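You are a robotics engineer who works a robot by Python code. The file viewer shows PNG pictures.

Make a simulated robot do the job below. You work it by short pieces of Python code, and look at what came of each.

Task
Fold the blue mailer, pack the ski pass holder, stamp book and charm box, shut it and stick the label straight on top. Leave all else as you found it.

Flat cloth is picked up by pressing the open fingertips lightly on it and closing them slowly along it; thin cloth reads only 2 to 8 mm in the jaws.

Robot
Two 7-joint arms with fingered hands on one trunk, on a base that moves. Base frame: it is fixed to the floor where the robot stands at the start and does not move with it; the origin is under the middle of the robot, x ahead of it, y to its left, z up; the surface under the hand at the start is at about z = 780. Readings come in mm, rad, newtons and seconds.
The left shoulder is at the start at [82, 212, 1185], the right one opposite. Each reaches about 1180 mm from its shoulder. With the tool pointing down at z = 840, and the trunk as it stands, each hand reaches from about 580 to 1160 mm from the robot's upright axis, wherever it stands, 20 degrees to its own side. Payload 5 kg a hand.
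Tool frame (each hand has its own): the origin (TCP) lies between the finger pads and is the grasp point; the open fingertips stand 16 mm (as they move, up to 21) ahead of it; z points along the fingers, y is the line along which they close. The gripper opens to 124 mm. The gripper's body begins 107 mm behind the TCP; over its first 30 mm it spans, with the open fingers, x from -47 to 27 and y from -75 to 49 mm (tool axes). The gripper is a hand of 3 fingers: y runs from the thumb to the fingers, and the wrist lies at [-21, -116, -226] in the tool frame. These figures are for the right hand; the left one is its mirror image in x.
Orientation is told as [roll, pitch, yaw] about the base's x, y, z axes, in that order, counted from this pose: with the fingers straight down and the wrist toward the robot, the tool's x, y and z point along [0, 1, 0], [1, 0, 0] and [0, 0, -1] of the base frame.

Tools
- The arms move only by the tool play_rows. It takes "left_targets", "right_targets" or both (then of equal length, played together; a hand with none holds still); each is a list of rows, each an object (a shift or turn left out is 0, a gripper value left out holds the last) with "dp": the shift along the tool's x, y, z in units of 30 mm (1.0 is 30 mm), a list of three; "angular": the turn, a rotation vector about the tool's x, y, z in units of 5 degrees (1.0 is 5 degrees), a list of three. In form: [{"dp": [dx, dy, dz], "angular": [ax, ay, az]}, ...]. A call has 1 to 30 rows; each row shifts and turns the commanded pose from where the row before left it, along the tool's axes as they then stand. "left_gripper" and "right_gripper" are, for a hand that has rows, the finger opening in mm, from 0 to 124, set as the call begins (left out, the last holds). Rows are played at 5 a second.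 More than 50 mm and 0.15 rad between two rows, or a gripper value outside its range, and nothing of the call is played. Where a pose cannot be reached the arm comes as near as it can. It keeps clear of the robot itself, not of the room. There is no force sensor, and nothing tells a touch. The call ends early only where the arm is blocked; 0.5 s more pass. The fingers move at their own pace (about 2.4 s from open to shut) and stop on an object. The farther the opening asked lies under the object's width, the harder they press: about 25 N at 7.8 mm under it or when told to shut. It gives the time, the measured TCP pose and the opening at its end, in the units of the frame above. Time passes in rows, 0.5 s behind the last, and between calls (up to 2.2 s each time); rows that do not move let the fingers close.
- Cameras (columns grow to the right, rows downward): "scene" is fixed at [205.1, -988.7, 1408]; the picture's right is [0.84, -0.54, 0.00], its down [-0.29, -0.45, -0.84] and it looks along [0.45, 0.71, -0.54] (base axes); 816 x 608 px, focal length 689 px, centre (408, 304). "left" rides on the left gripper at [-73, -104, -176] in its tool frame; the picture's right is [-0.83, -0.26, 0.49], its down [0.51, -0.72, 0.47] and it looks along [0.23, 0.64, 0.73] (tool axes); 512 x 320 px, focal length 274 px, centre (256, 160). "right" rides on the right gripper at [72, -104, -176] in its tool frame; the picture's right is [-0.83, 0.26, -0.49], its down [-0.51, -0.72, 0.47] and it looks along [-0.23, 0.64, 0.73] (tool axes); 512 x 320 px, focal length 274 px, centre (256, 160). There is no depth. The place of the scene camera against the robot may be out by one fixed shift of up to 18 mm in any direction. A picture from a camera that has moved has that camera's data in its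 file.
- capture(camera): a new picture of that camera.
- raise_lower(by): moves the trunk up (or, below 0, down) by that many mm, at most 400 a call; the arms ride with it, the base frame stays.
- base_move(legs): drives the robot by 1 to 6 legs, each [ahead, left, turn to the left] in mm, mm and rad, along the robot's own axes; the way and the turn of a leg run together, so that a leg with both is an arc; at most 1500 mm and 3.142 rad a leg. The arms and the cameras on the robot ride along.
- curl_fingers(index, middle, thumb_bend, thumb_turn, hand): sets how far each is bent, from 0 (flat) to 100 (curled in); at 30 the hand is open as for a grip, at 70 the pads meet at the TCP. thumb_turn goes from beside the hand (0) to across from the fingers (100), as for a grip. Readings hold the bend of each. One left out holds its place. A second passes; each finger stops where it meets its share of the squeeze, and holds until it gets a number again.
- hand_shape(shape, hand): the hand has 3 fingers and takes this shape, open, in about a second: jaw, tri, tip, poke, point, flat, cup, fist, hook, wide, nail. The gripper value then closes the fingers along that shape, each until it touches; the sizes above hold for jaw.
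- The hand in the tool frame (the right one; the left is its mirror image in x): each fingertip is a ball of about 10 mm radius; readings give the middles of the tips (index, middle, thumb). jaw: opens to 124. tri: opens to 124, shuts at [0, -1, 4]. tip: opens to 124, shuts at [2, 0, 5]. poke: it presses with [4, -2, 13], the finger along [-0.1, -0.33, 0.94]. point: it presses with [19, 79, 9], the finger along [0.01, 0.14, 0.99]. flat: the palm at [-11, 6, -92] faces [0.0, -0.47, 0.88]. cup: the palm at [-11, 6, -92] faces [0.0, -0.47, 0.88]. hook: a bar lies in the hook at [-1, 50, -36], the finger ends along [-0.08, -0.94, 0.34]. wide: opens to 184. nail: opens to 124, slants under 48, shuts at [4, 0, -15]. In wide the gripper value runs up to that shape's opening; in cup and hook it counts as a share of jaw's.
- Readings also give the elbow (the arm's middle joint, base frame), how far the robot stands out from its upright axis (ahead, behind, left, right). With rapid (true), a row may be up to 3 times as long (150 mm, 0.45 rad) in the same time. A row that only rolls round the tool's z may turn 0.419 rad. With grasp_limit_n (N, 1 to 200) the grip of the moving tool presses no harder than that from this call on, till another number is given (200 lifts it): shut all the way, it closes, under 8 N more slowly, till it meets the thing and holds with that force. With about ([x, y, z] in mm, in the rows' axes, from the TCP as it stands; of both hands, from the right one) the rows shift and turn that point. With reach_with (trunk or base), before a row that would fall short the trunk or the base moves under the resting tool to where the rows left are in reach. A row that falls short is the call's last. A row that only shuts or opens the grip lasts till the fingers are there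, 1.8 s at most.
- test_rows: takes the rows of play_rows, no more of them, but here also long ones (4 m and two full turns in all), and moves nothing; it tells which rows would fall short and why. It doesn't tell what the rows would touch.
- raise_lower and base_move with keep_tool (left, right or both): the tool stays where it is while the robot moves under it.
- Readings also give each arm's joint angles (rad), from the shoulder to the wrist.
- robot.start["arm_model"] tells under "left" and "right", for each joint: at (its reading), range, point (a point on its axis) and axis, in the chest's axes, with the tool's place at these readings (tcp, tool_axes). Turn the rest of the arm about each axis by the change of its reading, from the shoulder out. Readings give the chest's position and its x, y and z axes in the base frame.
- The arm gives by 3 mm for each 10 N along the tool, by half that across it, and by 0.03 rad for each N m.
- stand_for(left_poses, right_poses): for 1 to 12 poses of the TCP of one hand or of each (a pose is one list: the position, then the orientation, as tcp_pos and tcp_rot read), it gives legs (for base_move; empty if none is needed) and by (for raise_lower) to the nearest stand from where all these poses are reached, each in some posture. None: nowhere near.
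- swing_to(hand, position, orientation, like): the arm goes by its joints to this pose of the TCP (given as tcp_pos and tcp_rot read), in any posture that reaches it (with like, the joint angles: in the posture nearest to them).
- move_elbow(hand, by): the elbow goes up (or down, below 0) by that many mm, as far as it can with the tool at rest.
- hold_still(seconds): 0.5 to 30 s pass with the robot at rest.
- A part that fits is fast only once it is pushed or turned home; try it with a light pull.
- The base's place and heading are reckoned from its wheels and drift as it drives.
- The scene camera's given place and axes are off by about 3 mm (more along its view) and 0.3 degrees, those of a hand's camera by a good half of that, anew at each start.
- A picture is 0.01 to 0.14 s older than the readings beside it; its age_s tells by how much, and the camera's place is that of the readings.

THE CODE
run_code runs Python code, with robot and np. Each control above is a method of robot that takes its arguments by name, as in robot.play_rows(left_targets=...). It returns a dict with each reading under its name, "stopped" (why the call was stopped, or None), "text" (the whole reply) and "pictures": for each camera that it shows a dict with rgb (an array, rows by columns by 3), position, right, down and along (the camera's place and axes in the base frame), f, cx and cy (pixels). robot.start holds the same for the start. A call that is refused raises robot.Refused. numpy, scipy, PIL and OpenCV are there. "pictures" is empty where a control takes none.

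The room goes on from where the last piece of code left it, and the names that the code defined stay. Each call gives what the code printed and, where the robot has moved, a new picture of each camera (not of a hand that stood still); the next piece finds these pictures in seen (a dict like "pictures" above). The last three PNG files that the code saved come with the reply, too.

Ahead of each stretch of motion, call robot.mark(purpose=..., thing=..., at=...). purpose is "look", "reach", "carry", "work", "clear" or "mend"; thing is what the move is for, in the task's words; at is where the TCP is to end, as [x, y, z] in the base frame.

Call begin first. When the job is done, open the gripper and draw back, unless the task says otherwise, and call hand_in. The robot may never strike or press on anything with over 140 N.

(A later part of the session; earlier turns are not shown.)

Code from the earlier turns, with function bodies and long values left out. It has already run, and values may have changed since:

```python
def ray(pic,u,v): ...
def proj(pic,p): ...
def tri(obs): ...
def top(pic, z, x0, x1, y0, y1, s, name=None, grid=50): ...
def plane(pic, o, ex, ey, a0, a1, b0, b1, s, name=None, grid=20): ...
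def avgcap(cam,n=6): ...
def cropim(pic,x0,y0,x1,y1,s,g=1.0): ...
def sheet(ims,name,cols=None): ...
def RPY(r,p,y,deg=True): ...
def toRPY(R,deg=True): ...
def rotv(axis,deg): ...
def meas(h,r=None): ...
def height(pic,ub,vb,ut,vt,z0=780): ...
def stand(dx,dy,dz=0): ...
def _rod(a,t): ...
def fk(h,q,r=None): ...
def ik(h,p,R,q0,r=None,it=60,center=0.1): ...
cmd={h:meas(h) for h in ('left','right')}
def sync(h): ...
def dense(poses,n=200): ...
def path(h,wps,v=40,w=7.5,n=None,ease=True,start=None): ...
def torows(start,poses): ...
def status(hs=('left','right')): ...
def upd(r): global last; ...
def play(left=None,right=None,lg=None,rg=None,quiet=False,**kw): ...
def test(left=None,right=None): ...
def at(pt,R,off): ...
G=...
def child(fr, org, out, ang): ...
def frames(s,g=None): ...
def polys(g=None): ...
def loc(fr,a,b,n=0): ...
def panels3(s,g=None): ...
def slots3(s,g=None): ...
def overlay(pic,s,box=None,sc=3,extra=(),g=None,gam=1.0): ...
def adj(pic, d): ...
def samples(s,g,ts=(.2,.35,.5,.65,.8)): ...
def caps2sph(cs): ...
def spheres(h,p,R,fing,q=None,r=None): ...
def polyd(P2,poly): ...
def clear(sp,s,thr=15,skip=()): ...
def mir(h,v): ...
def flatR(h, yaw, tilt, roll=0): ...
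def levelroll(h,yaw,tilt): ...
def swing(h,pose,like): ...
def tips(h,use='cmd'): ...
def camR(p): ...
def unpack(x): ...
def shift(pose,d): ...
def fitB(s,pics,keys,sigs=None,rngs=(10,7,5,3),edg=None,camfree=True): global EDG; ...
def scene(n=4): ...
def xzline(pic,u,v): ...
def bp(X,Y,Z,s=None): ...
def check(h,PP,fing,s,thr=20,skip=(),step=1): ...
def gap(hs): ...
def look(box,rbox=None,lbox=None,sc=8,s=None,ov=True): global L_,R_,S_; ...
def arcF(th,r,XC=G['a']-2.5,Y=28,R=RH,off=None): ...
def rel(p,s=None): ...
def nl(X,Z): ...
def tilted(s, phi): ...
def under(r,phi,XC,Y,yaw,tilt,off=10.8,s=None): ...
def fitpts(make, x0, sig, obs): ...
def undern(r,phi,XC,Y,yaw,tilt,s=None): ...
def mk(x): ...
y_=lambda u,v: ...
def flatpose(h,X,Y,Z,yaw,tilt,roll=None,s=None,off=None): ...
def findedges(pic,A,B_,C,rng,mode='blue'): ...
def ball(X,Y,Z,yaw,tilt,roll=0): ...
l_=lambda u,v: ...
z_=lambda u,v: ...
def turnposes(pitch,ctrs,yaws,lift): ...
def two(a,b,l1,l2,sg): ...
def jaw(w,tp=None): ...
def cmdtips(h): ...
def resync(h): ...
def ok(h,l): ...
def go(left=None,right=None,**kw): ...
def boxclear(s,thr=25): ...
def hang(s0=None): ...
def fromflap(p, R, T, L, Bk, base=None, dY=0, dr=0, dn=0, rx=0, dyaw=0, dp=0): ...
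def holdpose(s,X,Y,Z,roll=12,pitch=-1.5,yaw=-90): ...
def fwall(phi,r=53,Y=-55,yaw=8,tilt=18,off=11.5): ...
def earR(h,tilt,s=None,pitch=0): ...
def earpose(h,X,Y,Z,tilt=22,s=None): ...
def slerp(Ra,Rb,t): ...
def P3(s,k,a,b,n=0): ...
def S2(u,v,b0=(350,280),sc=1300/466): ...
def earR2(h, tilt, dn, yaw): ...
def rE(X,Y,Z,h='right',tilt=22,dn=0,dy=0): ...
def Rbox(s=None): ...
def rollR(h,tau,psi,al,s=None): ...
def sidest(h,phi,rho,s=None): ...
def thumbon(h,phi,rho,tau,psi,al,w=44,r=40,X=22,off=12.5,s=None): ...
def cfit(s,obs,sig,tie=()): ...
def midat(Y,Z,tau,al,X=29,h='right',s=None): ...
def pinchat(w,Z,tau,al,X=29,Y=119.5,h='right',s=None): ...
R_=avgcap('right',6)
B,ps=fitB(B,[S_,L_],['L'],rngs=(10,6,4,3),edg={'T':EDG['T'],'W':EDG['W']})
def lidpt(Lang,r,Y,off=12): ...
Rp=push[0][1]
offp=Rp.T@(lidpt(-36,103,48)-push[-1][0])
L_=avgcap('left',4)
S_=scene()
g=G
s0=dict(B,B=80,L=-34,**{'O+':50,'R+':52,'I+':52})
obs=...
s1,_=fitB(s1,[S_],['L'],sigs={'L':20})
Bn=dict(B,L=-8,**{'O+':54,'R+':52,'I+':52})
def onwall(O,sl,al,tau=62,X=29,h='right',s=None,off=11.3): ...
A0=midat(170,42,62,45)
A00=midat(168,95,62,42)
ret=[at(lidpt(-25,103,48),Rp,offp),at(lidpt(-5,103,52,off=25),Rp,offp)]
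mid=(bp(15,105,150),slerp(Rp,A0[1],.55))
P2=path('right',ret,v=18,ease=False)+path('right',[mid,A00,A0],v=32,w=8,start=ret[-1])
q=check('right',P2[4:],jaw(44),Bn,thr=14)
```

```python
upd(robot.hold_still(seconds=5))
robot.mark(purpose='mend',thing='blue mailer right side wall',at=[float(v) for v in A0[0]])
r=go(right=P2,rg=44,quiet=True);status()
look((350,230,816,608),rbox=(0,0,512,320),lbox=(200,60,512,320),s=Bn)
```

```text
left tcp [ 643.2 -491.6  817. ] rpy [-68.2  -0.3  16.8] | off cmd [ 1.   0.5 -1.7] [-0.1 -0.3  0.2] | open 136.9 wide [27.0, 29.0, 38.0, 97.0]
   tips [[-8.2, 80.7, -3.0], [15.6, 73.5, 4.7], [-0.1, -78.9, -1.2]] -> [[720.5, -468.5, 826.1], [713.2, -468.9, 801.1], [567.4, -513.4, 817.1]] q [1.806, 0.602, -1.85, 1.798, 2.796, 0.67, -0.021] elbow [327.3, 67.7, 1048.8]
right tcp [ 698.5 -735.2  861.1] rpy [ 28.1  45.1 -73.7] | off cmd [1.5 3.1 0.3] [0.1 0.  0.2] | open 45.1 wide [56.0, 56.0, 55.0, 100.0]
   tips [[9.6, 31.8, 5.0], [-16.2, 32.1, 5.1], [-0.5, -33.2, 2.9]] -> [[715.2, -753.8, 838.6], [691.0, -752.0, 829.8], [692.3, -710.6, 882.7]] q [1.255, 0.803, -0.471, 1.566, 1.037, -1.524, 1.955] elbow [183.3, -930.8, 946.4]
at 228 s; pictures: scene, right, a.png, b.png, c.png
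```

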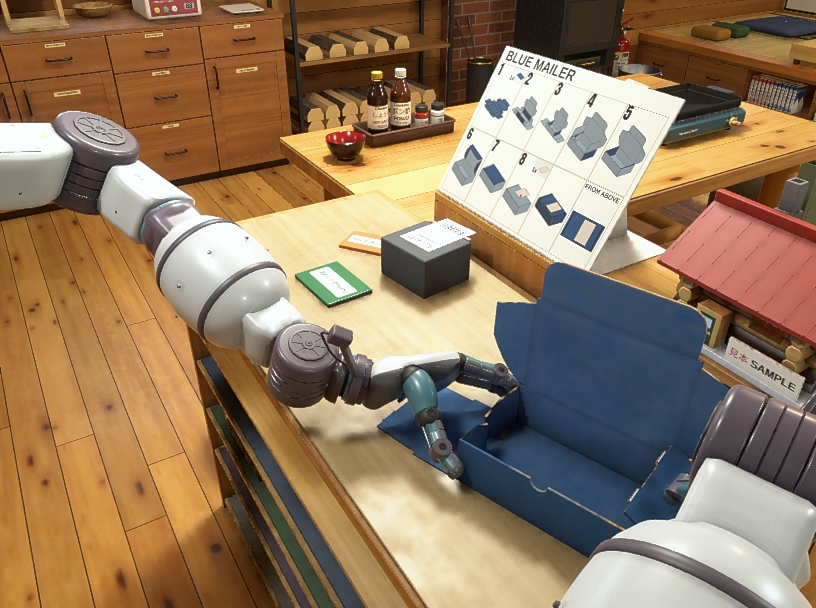

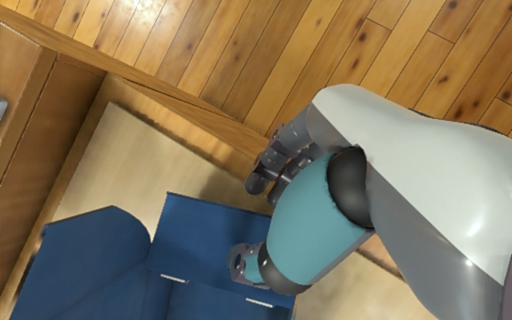

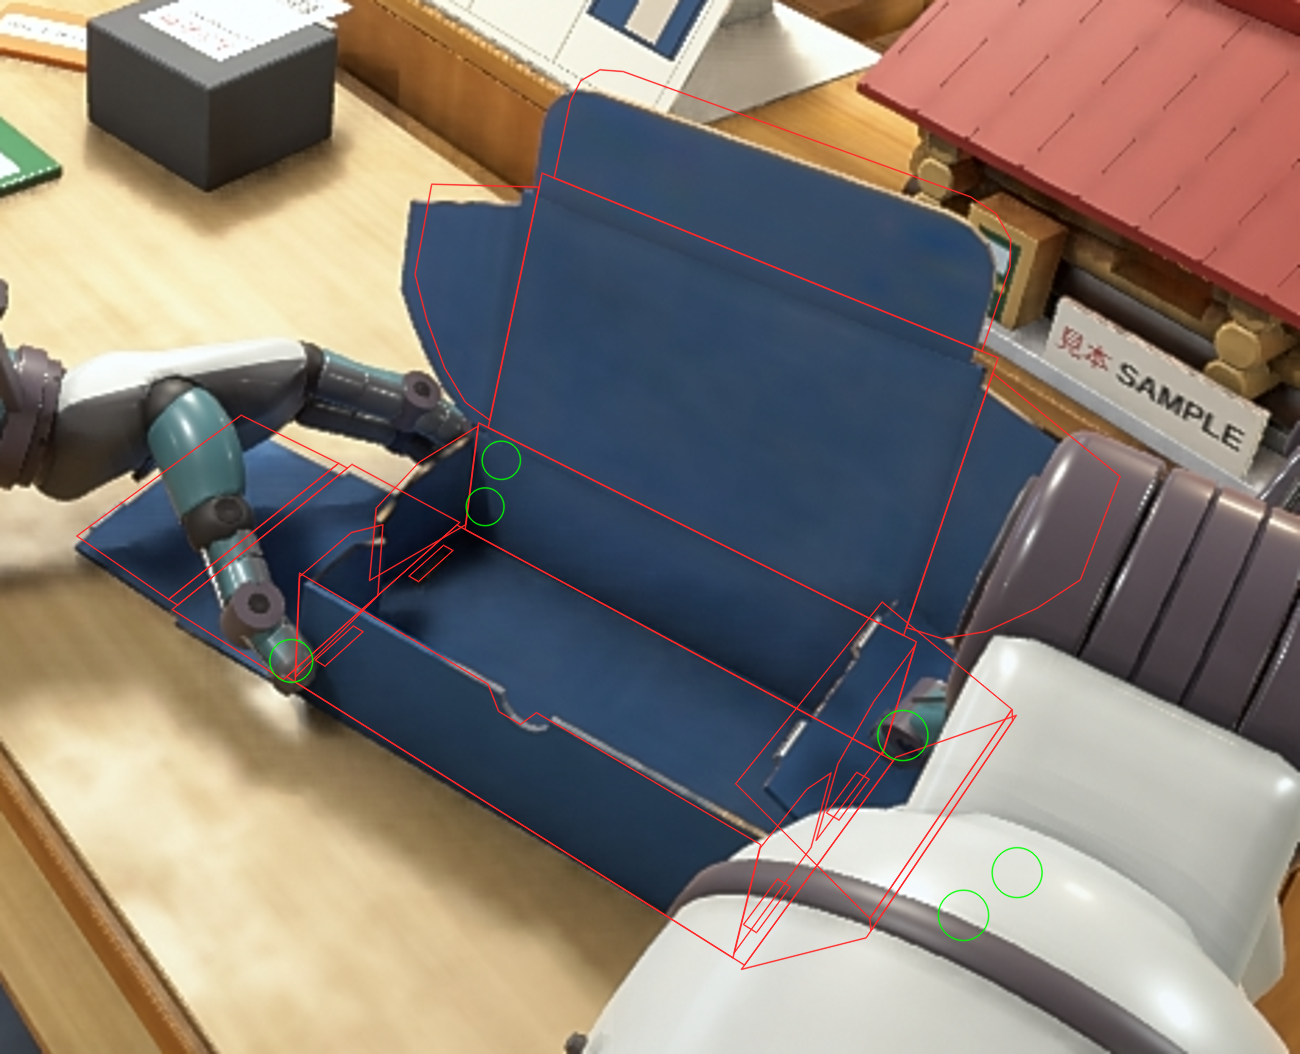

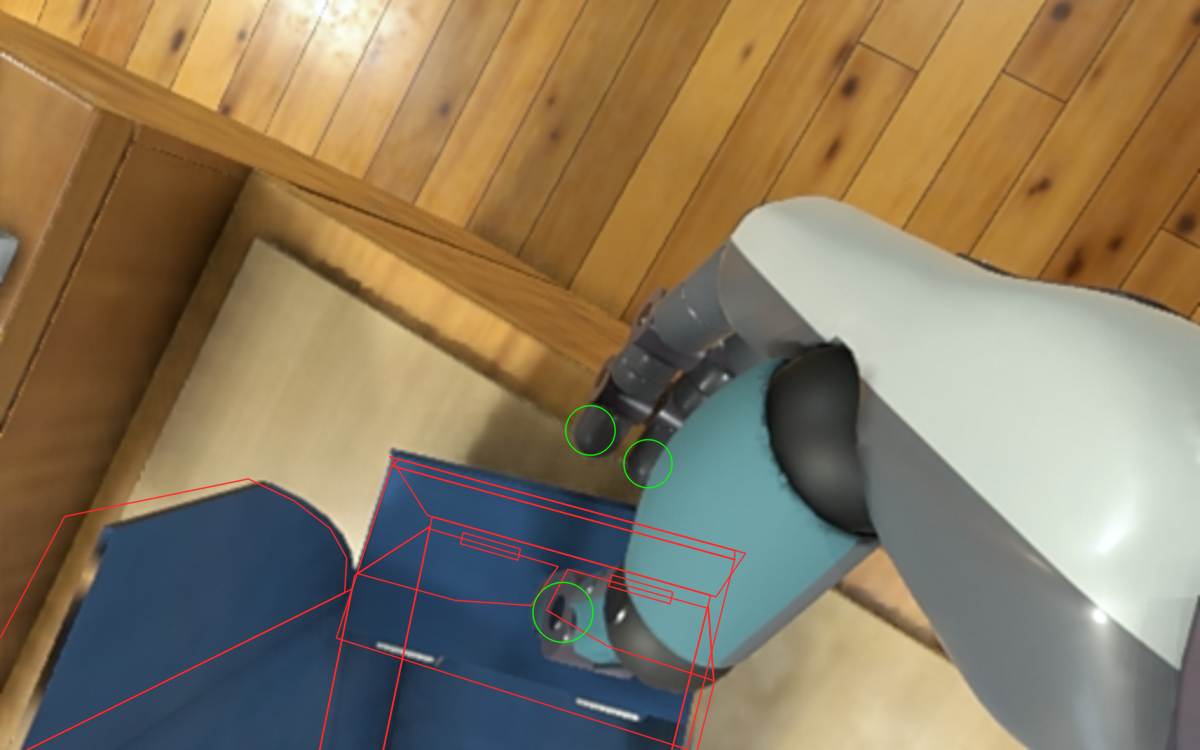

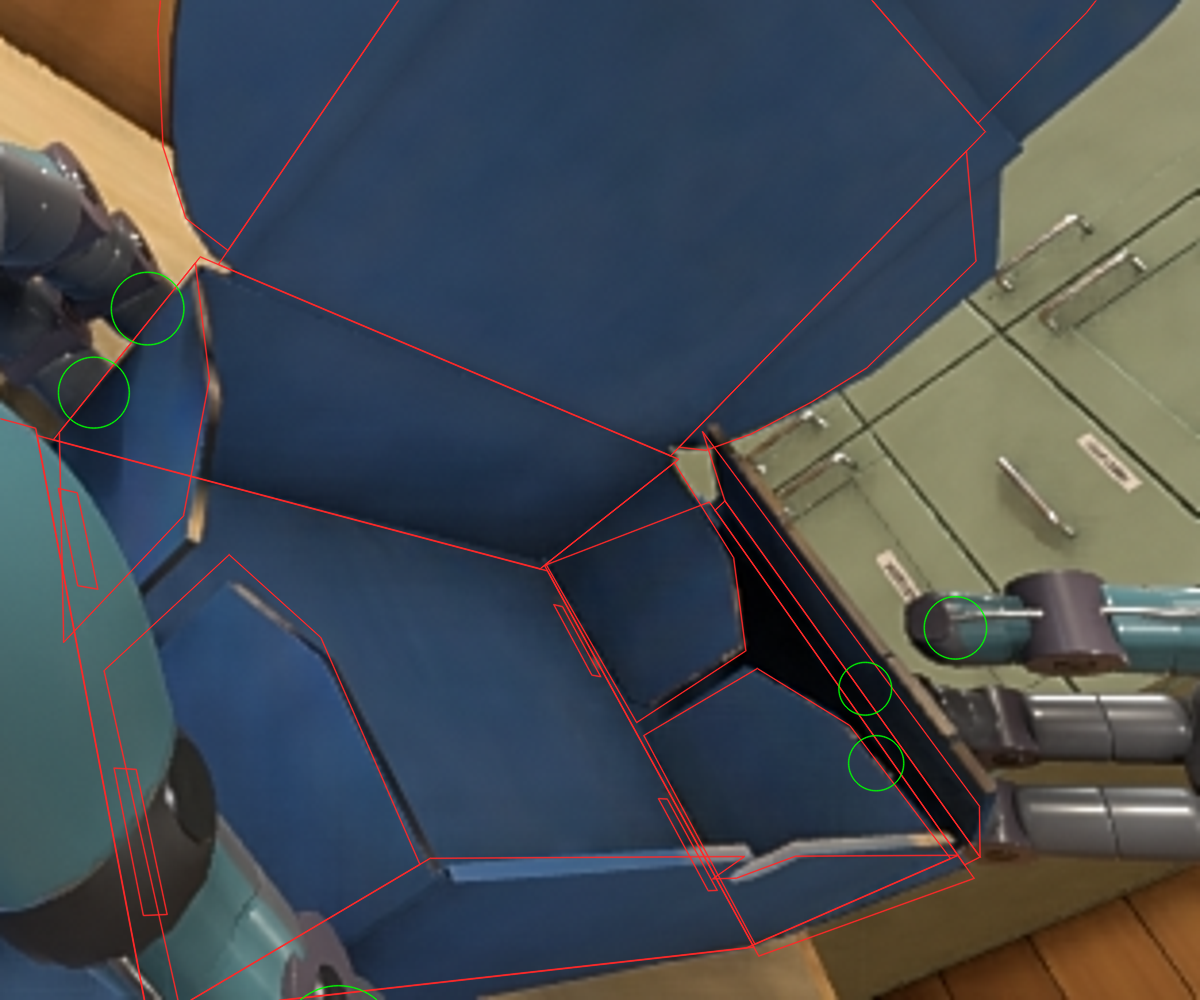

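```python
s0=dict(s1,B=87,L=1,F=91)
obs=[(L_,(200,60),1200/312,[('B',0,g['bw'],545,565),('B',g['hb'],g['bw'],676,458),('B',g['hb'],-g['bw'],197,266),('BE-',g['el'],g['e3'],195,540),('FE-',g['el'],g['e3'],232,586),('F',g['hf'],-g['bw'],443,873),('F',g['hf'],g['bw'],955,840),('F',g['hf'],-11,750,851),('I+',g['hi'],-g['si1'],713,428)]),
(S_,(350,230),1300/466,[('F',g['hf'],-g['bw'],303,583),('F',g['hf'],-11,502,691),('F',g['hf'],11,553,718),('I-',g['hi'],g['si1'],76,549),('O-',g['ho'],g['so'],175,624),('W-',g['wl'],g['w2'],411,202),('I+',g['hi'],g['si1'],765,788),('I+',g['hi'],-g['si1'],896,603)]),
(R_,(0,0),1200/512,[('I+',0,-g['si0'],391,451)])]
s2=cfit(s0,obs,{'x':20,'y':20,'yaw':10,'F':10,'B':10,'L':10,'O+':30,'R+':30,'FE-':20,'BE-':20,'ry':1},tie=[('I+','R+')])
s2,ps=fitB(s2,[S_,L_,R_],['x','y','yaw','F','B','L','FE+','BE+','FE-','BE-'],sigs={'x':2,'y':2,'yaw':1,'F':2,'B':2,'L':3},rngs=(4,3))
overlay(L_,s2,(200,60,512,320),4).save('c.png');overlay(S_,s2,(350,230,816,608),2.8).save('a.png');overlay(R_,s2,(0,150,340,320),3.6).save('b.png')
```

```text
{'x': 670.8, 'y': -587.4, 'yaw': -162.4, 'F': 91.9, 'B': 89.3, 'L': -0.7, 'O+': 51.3, 'R+': 51.7, 'FE-': 87.9, 'BE-': 79.3, 'ry': 0.3} err [1.4 0.8 3.6 0.5 2.8 3.7 0.4 0.9 0.7 1.5 0.8 1.1 1.1 1.  1.  1.7 1.1 1. ]
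fit [55, 54, 19] rms 0.28 {'x': 671.0, 'y': -588.2, 'yaw': -162.3, 'F': 94.2, 'B': 90.7, 'L': -3.5, 'FE+': 83.1, 'BE+': 90.6, 'FE-': 87.9, 'BE-': 79.3}
at 228 s; pictures: c.png, a.png, b.png
```

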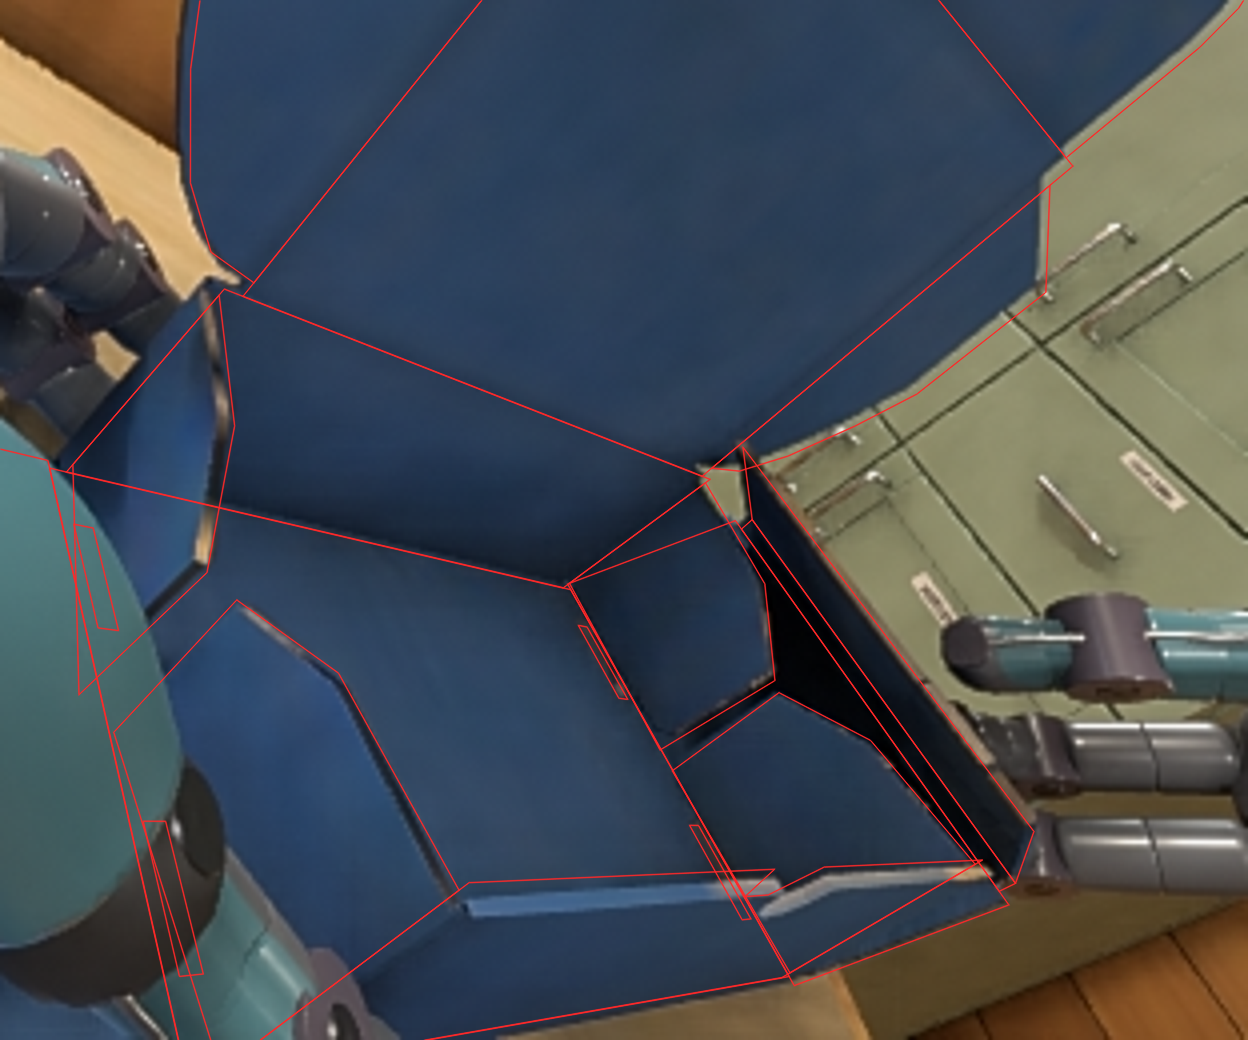

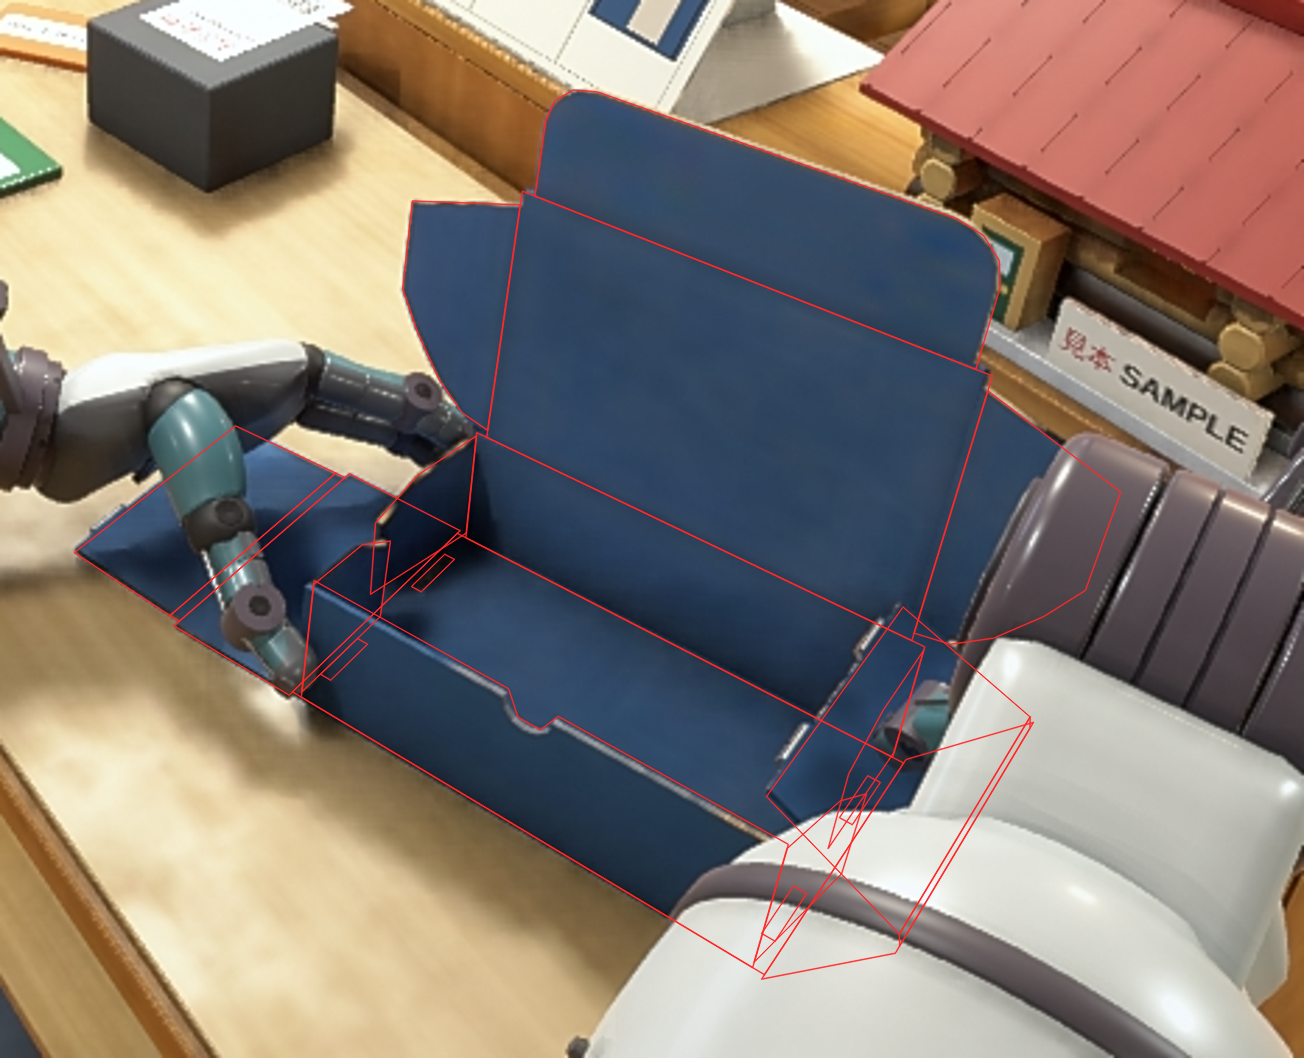

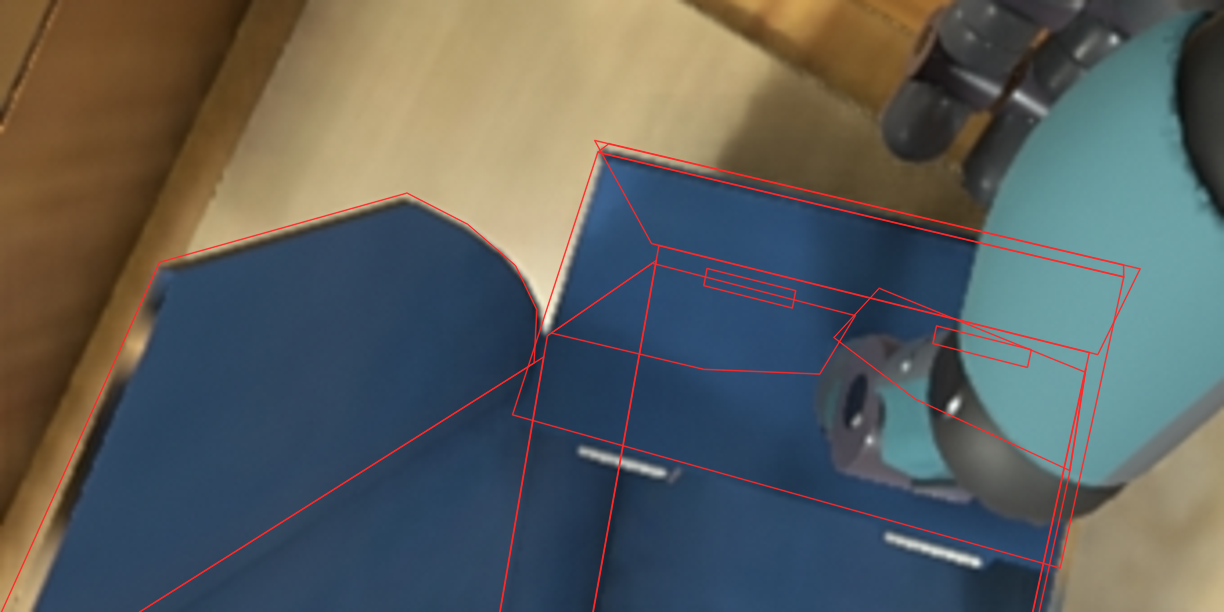

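```python
B=dict(s2,x=670.9,y=-587.8,yaw=-162.35,F=90,B=88,L=-2,ry=0);YB=B['yaw']+180
W=[onwall(52,52,45),onwall(66,52,38),onwall(78,51,31),onwall(90,49,24),midat(119,44,62,20)]
PP=path('right',W,v=10,w=4);print(len(PP))
robot.mark(purpose='mend',thing='blue mailer right side wall',at=[float(v) for v in PP[-1][0]])
r=go(left=[cmd['left']],right=PP,lg=140)
B=sidest('right',91,112)
look(None,rbox=(100,100,400,320),lbox=(200,60,512,320))
```

```text
10
left tcp [ 642.3 -491.3  816.2] rpy [-68.2  -0.3  16.8] | off cmd [ 0.1  0.8 -2.5] [-0.1 -0.3  0.2] | open 137.0 wide [28.0, 28.0, 11.0, 98.0]
   tips [[-7.7, 77.6, -0.3], [15.7, 74.4, 3.5], [-0.4, -80.0, -3.4]] -> [[717.3, -471.3, 823.9], [712.8, -467.3, 800.7], [564.9, -511.6, 817.4]] q [1.81, 0.604, -1.85, 1.801, 2.798, 0.672, -0.023] elbow [329.3, 69.2, 1049.0]
right tcp [ 683.6 -681.6  852.1] rpy [ 27.7  20.2 -72.3] | off cmd [ 1.3  0.1 -1.7] [0.1 0.3 0.1] | open 45.6 wide [56.0, 56.0, 55.0, 100.0]
   tips [[9.6, 31.8, 5.0], [-16.1, 30.7, 3.9], [-0.5, -33.2, 2.9]] -> [[703.0, -706.8, 841.2], [679.4, -709.2, 831.2], [674.7, -650.7, 860.9]] q [1.312, 0.782, -0.696, 1.789, 0.627, -1.625, 2.091] elbow [204.0, -917.3, 951.2]
at 230 s; pictures: scene, right, b.png, c.png
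```

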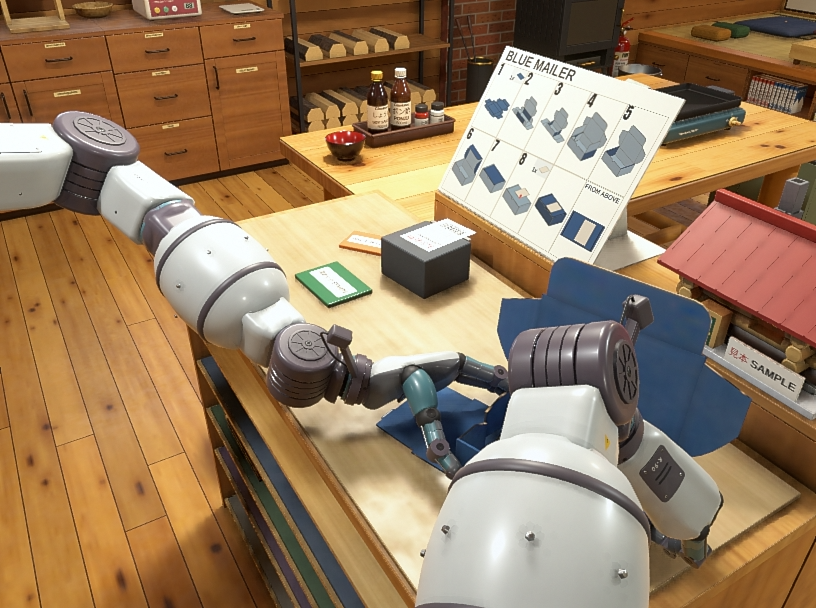

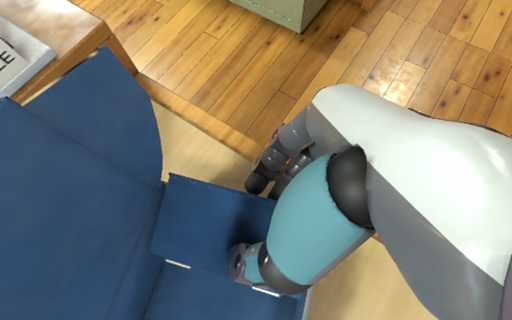

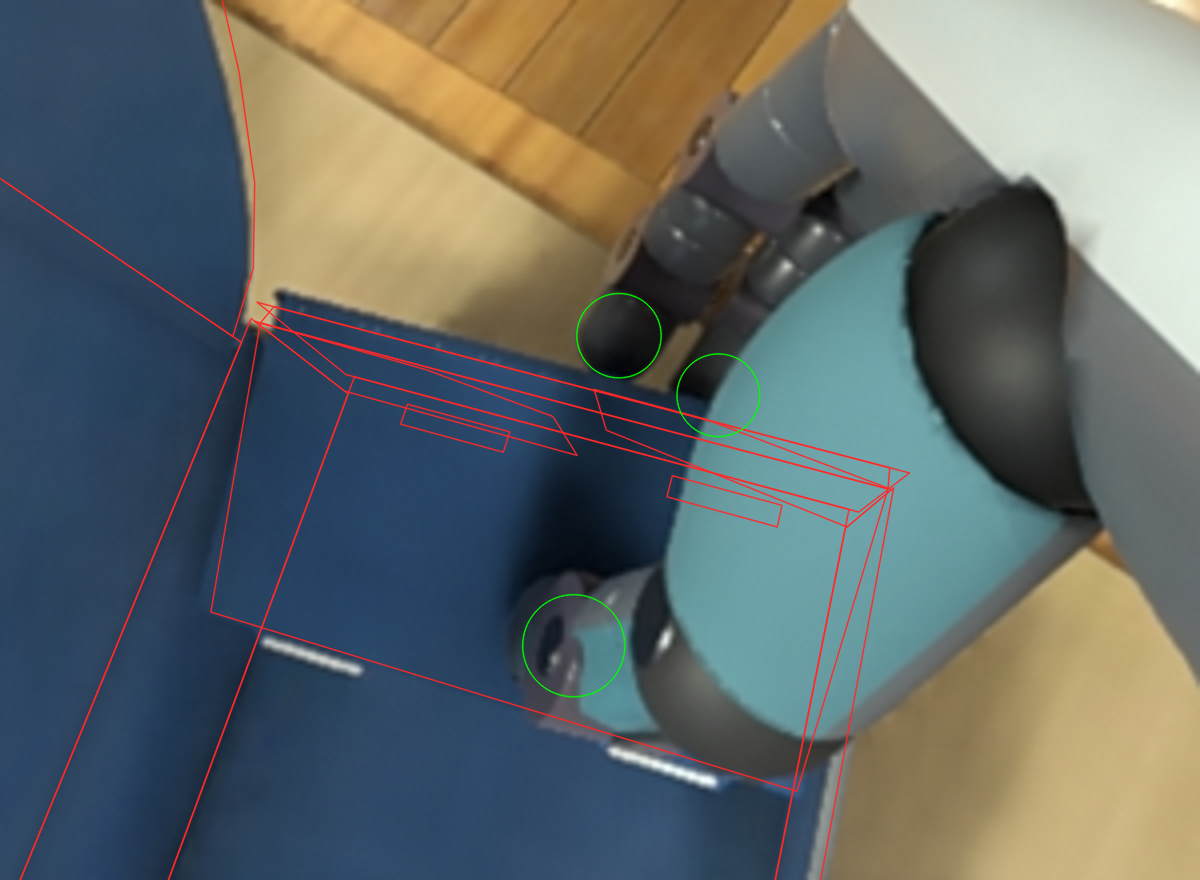

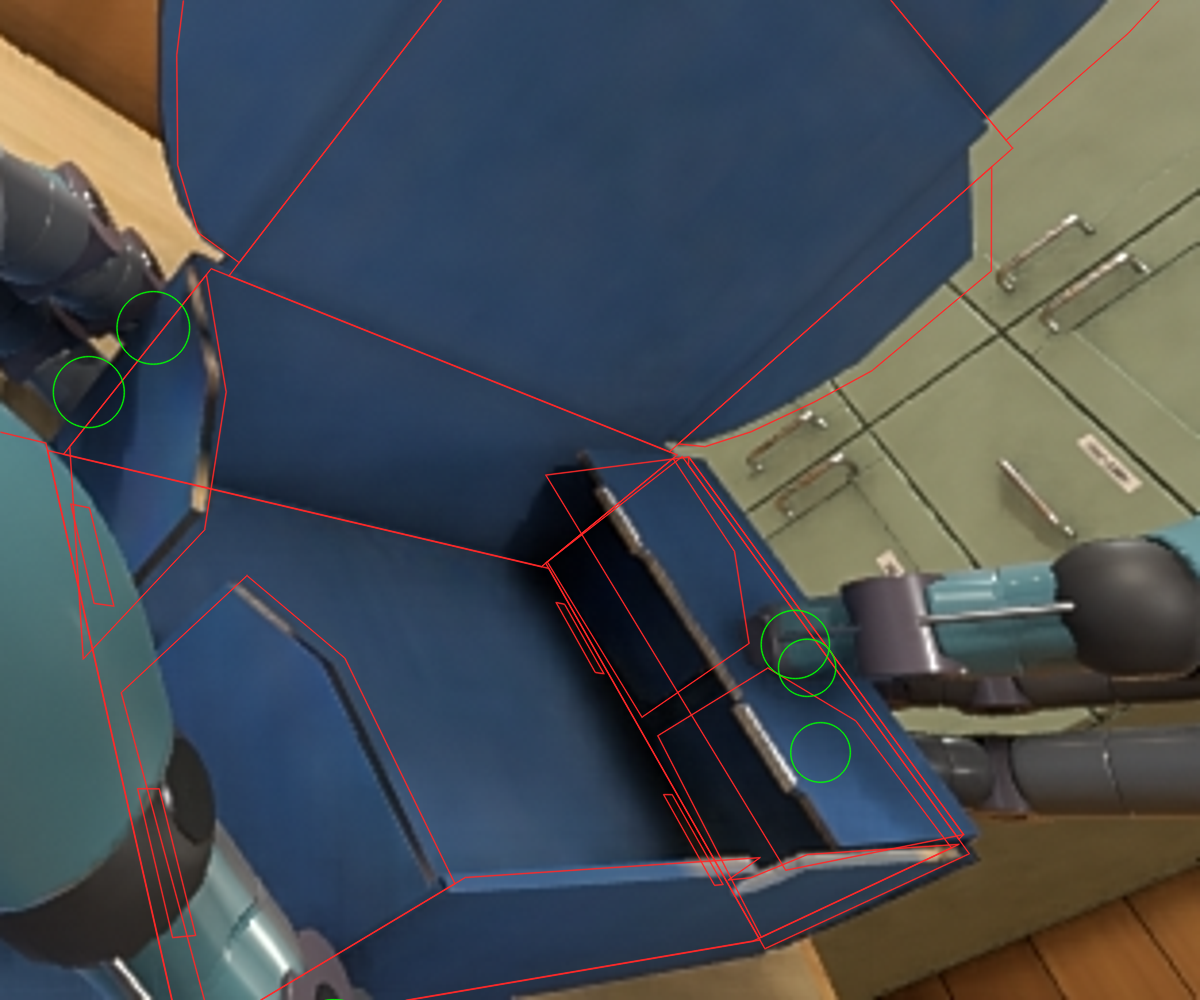

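```python
go(right=path('right',[midat(119,36,62,15),midat(119,29,62,10)],v=7,w=3,ease=False),quiet=True)
go(right=path('right',[pinchat(31,24,62,7)],n=3,ease=False),rg=31,quiet=True)
go(right=path('right',[pinchat(18,21,62,3.5)],n=3,ease=False),rg=18,quiet=True)
r=go(right=path('right',[pinchat(7,20,62,0)],n=3,ease=False)+[pinchat(7,20,62,0)]*4,rg=0,grasp_limit_n=40)
status(['left']);print(r['text'][:200]);print([rel(t) for t in tips('right','meas')])
B=sidest('right',90,180)
L_=avgcap('left',6);R_=avgcap('right',6)
cropim(L_,320,160,470,310,8,.7).save('c.png');cropim(R_,130,140,350,290,6,.7).save('b.png')
L1,R1=L_,R_
```

```text
right tcp [ 685.8 -694.9  818.3] rpy [ 27.8   0.3 -72.2] | off cmd [-0.5 -0.7 -1.3] [0.2 0.3 0.1] | open 8.5 wide [70.0, 69.0, 68.0, 100.0]
   tips [[9.4, 12.1, 3.9], [-14.3, 13.4, 3.5], [-0.1, -12.1, 3.0]] -> [[699.1, -703.3, 819.2], [679.4, -711.0, 808.5], [683.4, -683.0, 815.7]] q [1.319, 0.77, -0.876, 1.813, 0.278, -1.658, 2.108] elbow [206.4, -911.4, 942.2]
left tcp [ 642.6 -492.7  817. ] rpy [-68.2  -0.1  16.8] | off cmd [ 0.4 -0.6 -1.7] [-0.2 -0.2  0.2] | open 138.7 wide [29.0, 29.0, 9.0, 97.0]
   tips [[-8.0, 77.8, -0.7], [14.7, 75.3, 1.9], [0.3, -81.2, -2.9]] -> [[717.7, -472.4, 824.8], [713.6, -467.3, 802.8], [564.1, -513.5, 817.6]] q [1.808, 0.602, -1.85, 1.798, 2.798, 0.67, -0.021] elbow [328.9, 67.3, 1050.9]
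time: 235.8
left_tcp_pos: [642.6, -492.7, 817.0]
left_tcp_rot: [-1.191, -0.002, 0.294]
left_opening: 138.7
left_shape: wide
left_bend: [29.0, 29.0, 9.0, 97.0]
left_fingertips: [[-8.0, 77.8, -0.7], [14
[array([  8.1, 118.7,  31.2]), array([ 29.3, 119.9,  20.5]), array([17. , 94.5, 27.7])]
at 236 s; pictures: scene, right, c.png, b.png
```

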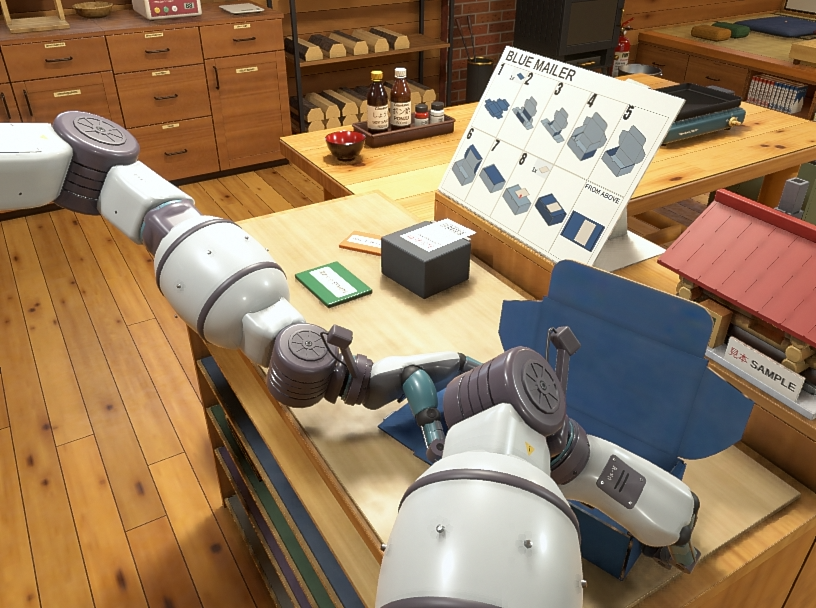

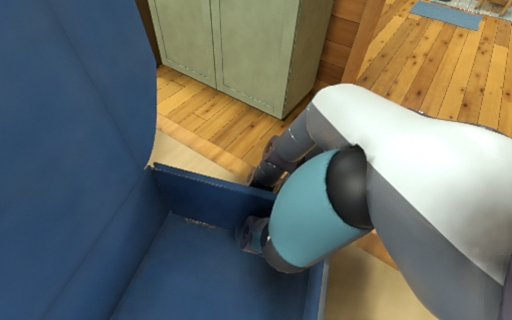

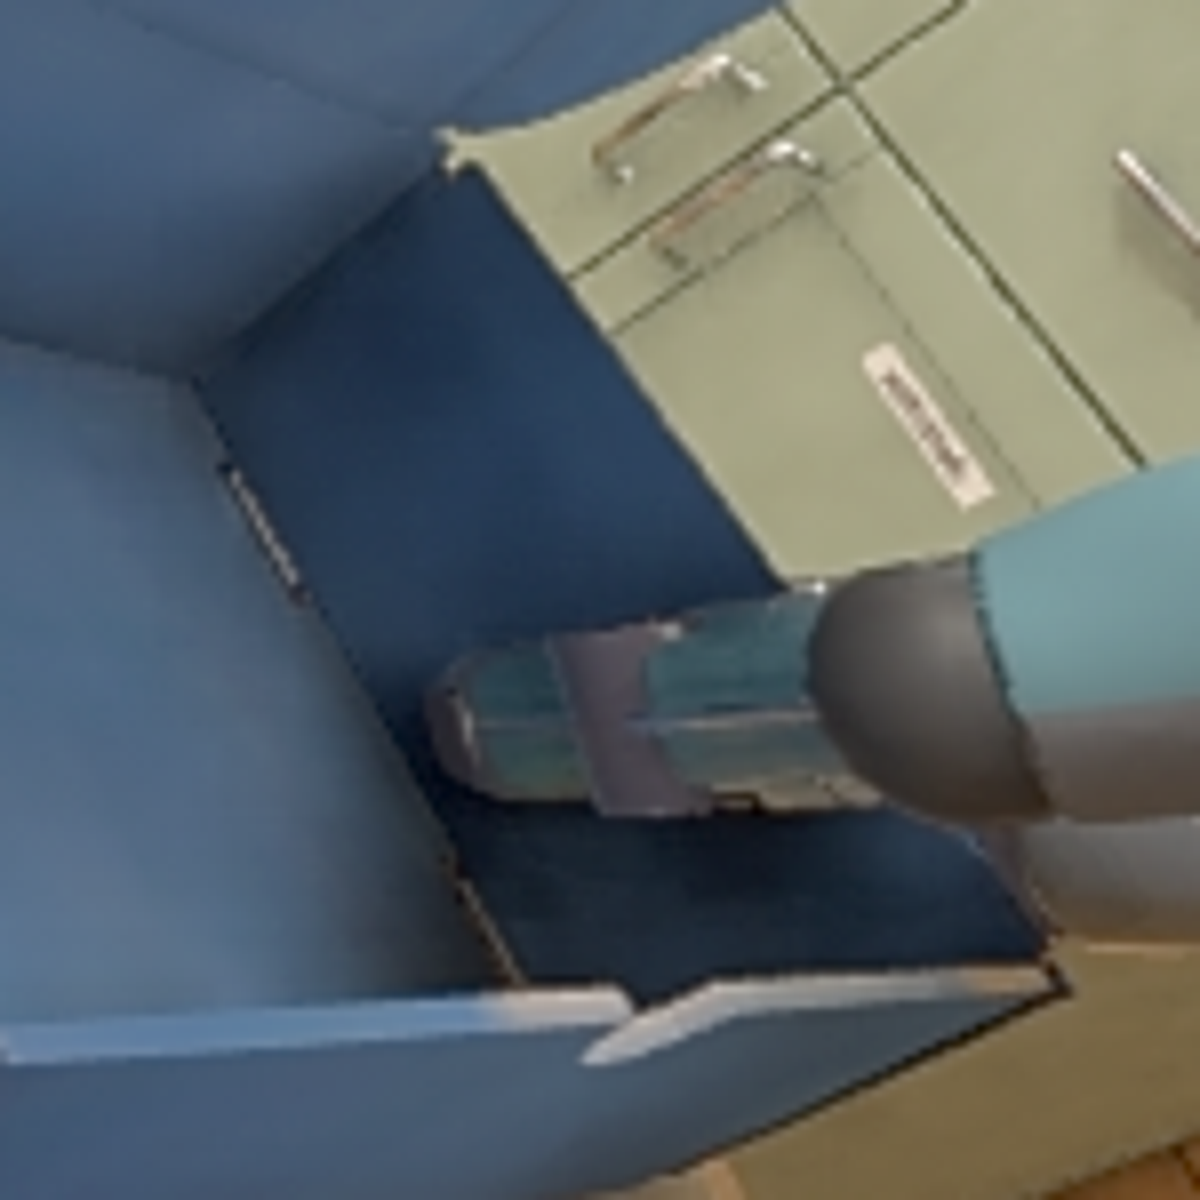

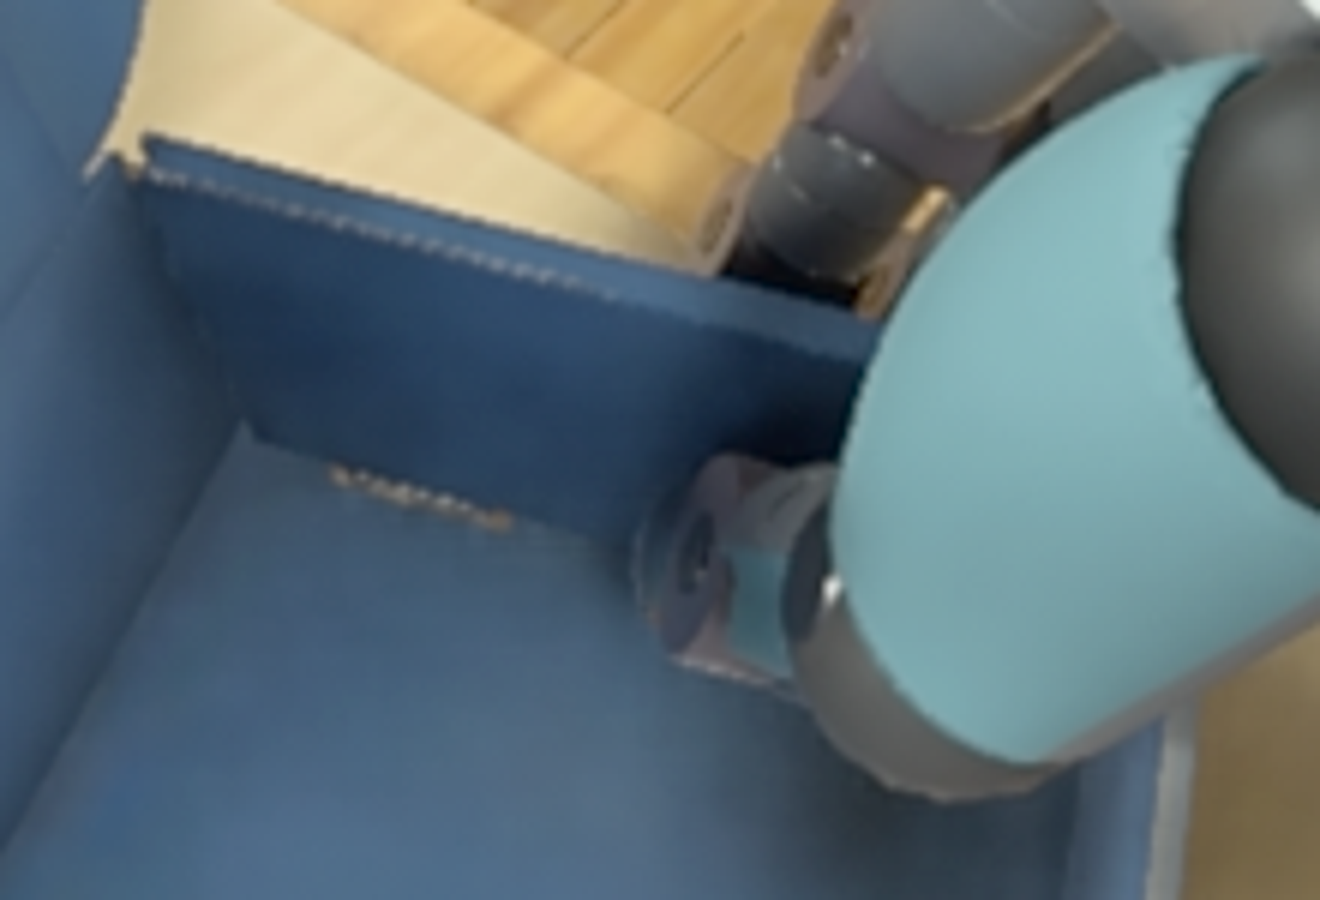

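```python
r=go(right=path('right',[pinchat(7,11.5,62,-2)],n=3,ease=False)+[pinchat(7,11.5,62,-2)]*2)
print([rel(t) for t in tips('right','meas')]);print([l for l in r['text'].split('\n') if not any(l.startswith(k) for k in ('left','right','chest','trunk','robot','stands'))])
L_=avgcap('left',6);R_=avgcap('right',6)
cropim(L_,320,160,470,310,8,.7).save('c.png');cropim(R_,130,140,350,290,6,.7).save('b.png')
L2,R2=L_,R_
```

```text
right tcp [ 685.6 -693.   817.5] rpy [ 28.2  -2.  -72.1] | off cmd [-0.5  0.8  6.9] [ 0.1 -0.2  0.2] | open 8.5 wide [69.0, 69.0, 68.0, 100.0]
   tips [[9.6, 12.0, 4.0], [-15.3, 11.9, 3.4], [1.0, -11.5, 2.9]] -> [[699.1, -701.2, 818.9], [678.1, -708.3, 807.7], [684.2, -681.4, 815.0]] q [1.316, 0.766, -0.892, 1.817, 0.234, -1.658, 2.112] elbow [207.4, -909.0, 937.7]
[array([  7.5, 116.6,  30.9]), array([ 29.7, 117. ,  19.7]), array([15.7, 93.3, 27. ])]
['time: 237.3']
at 237 s; pictures: scene, c.png, b.png
```

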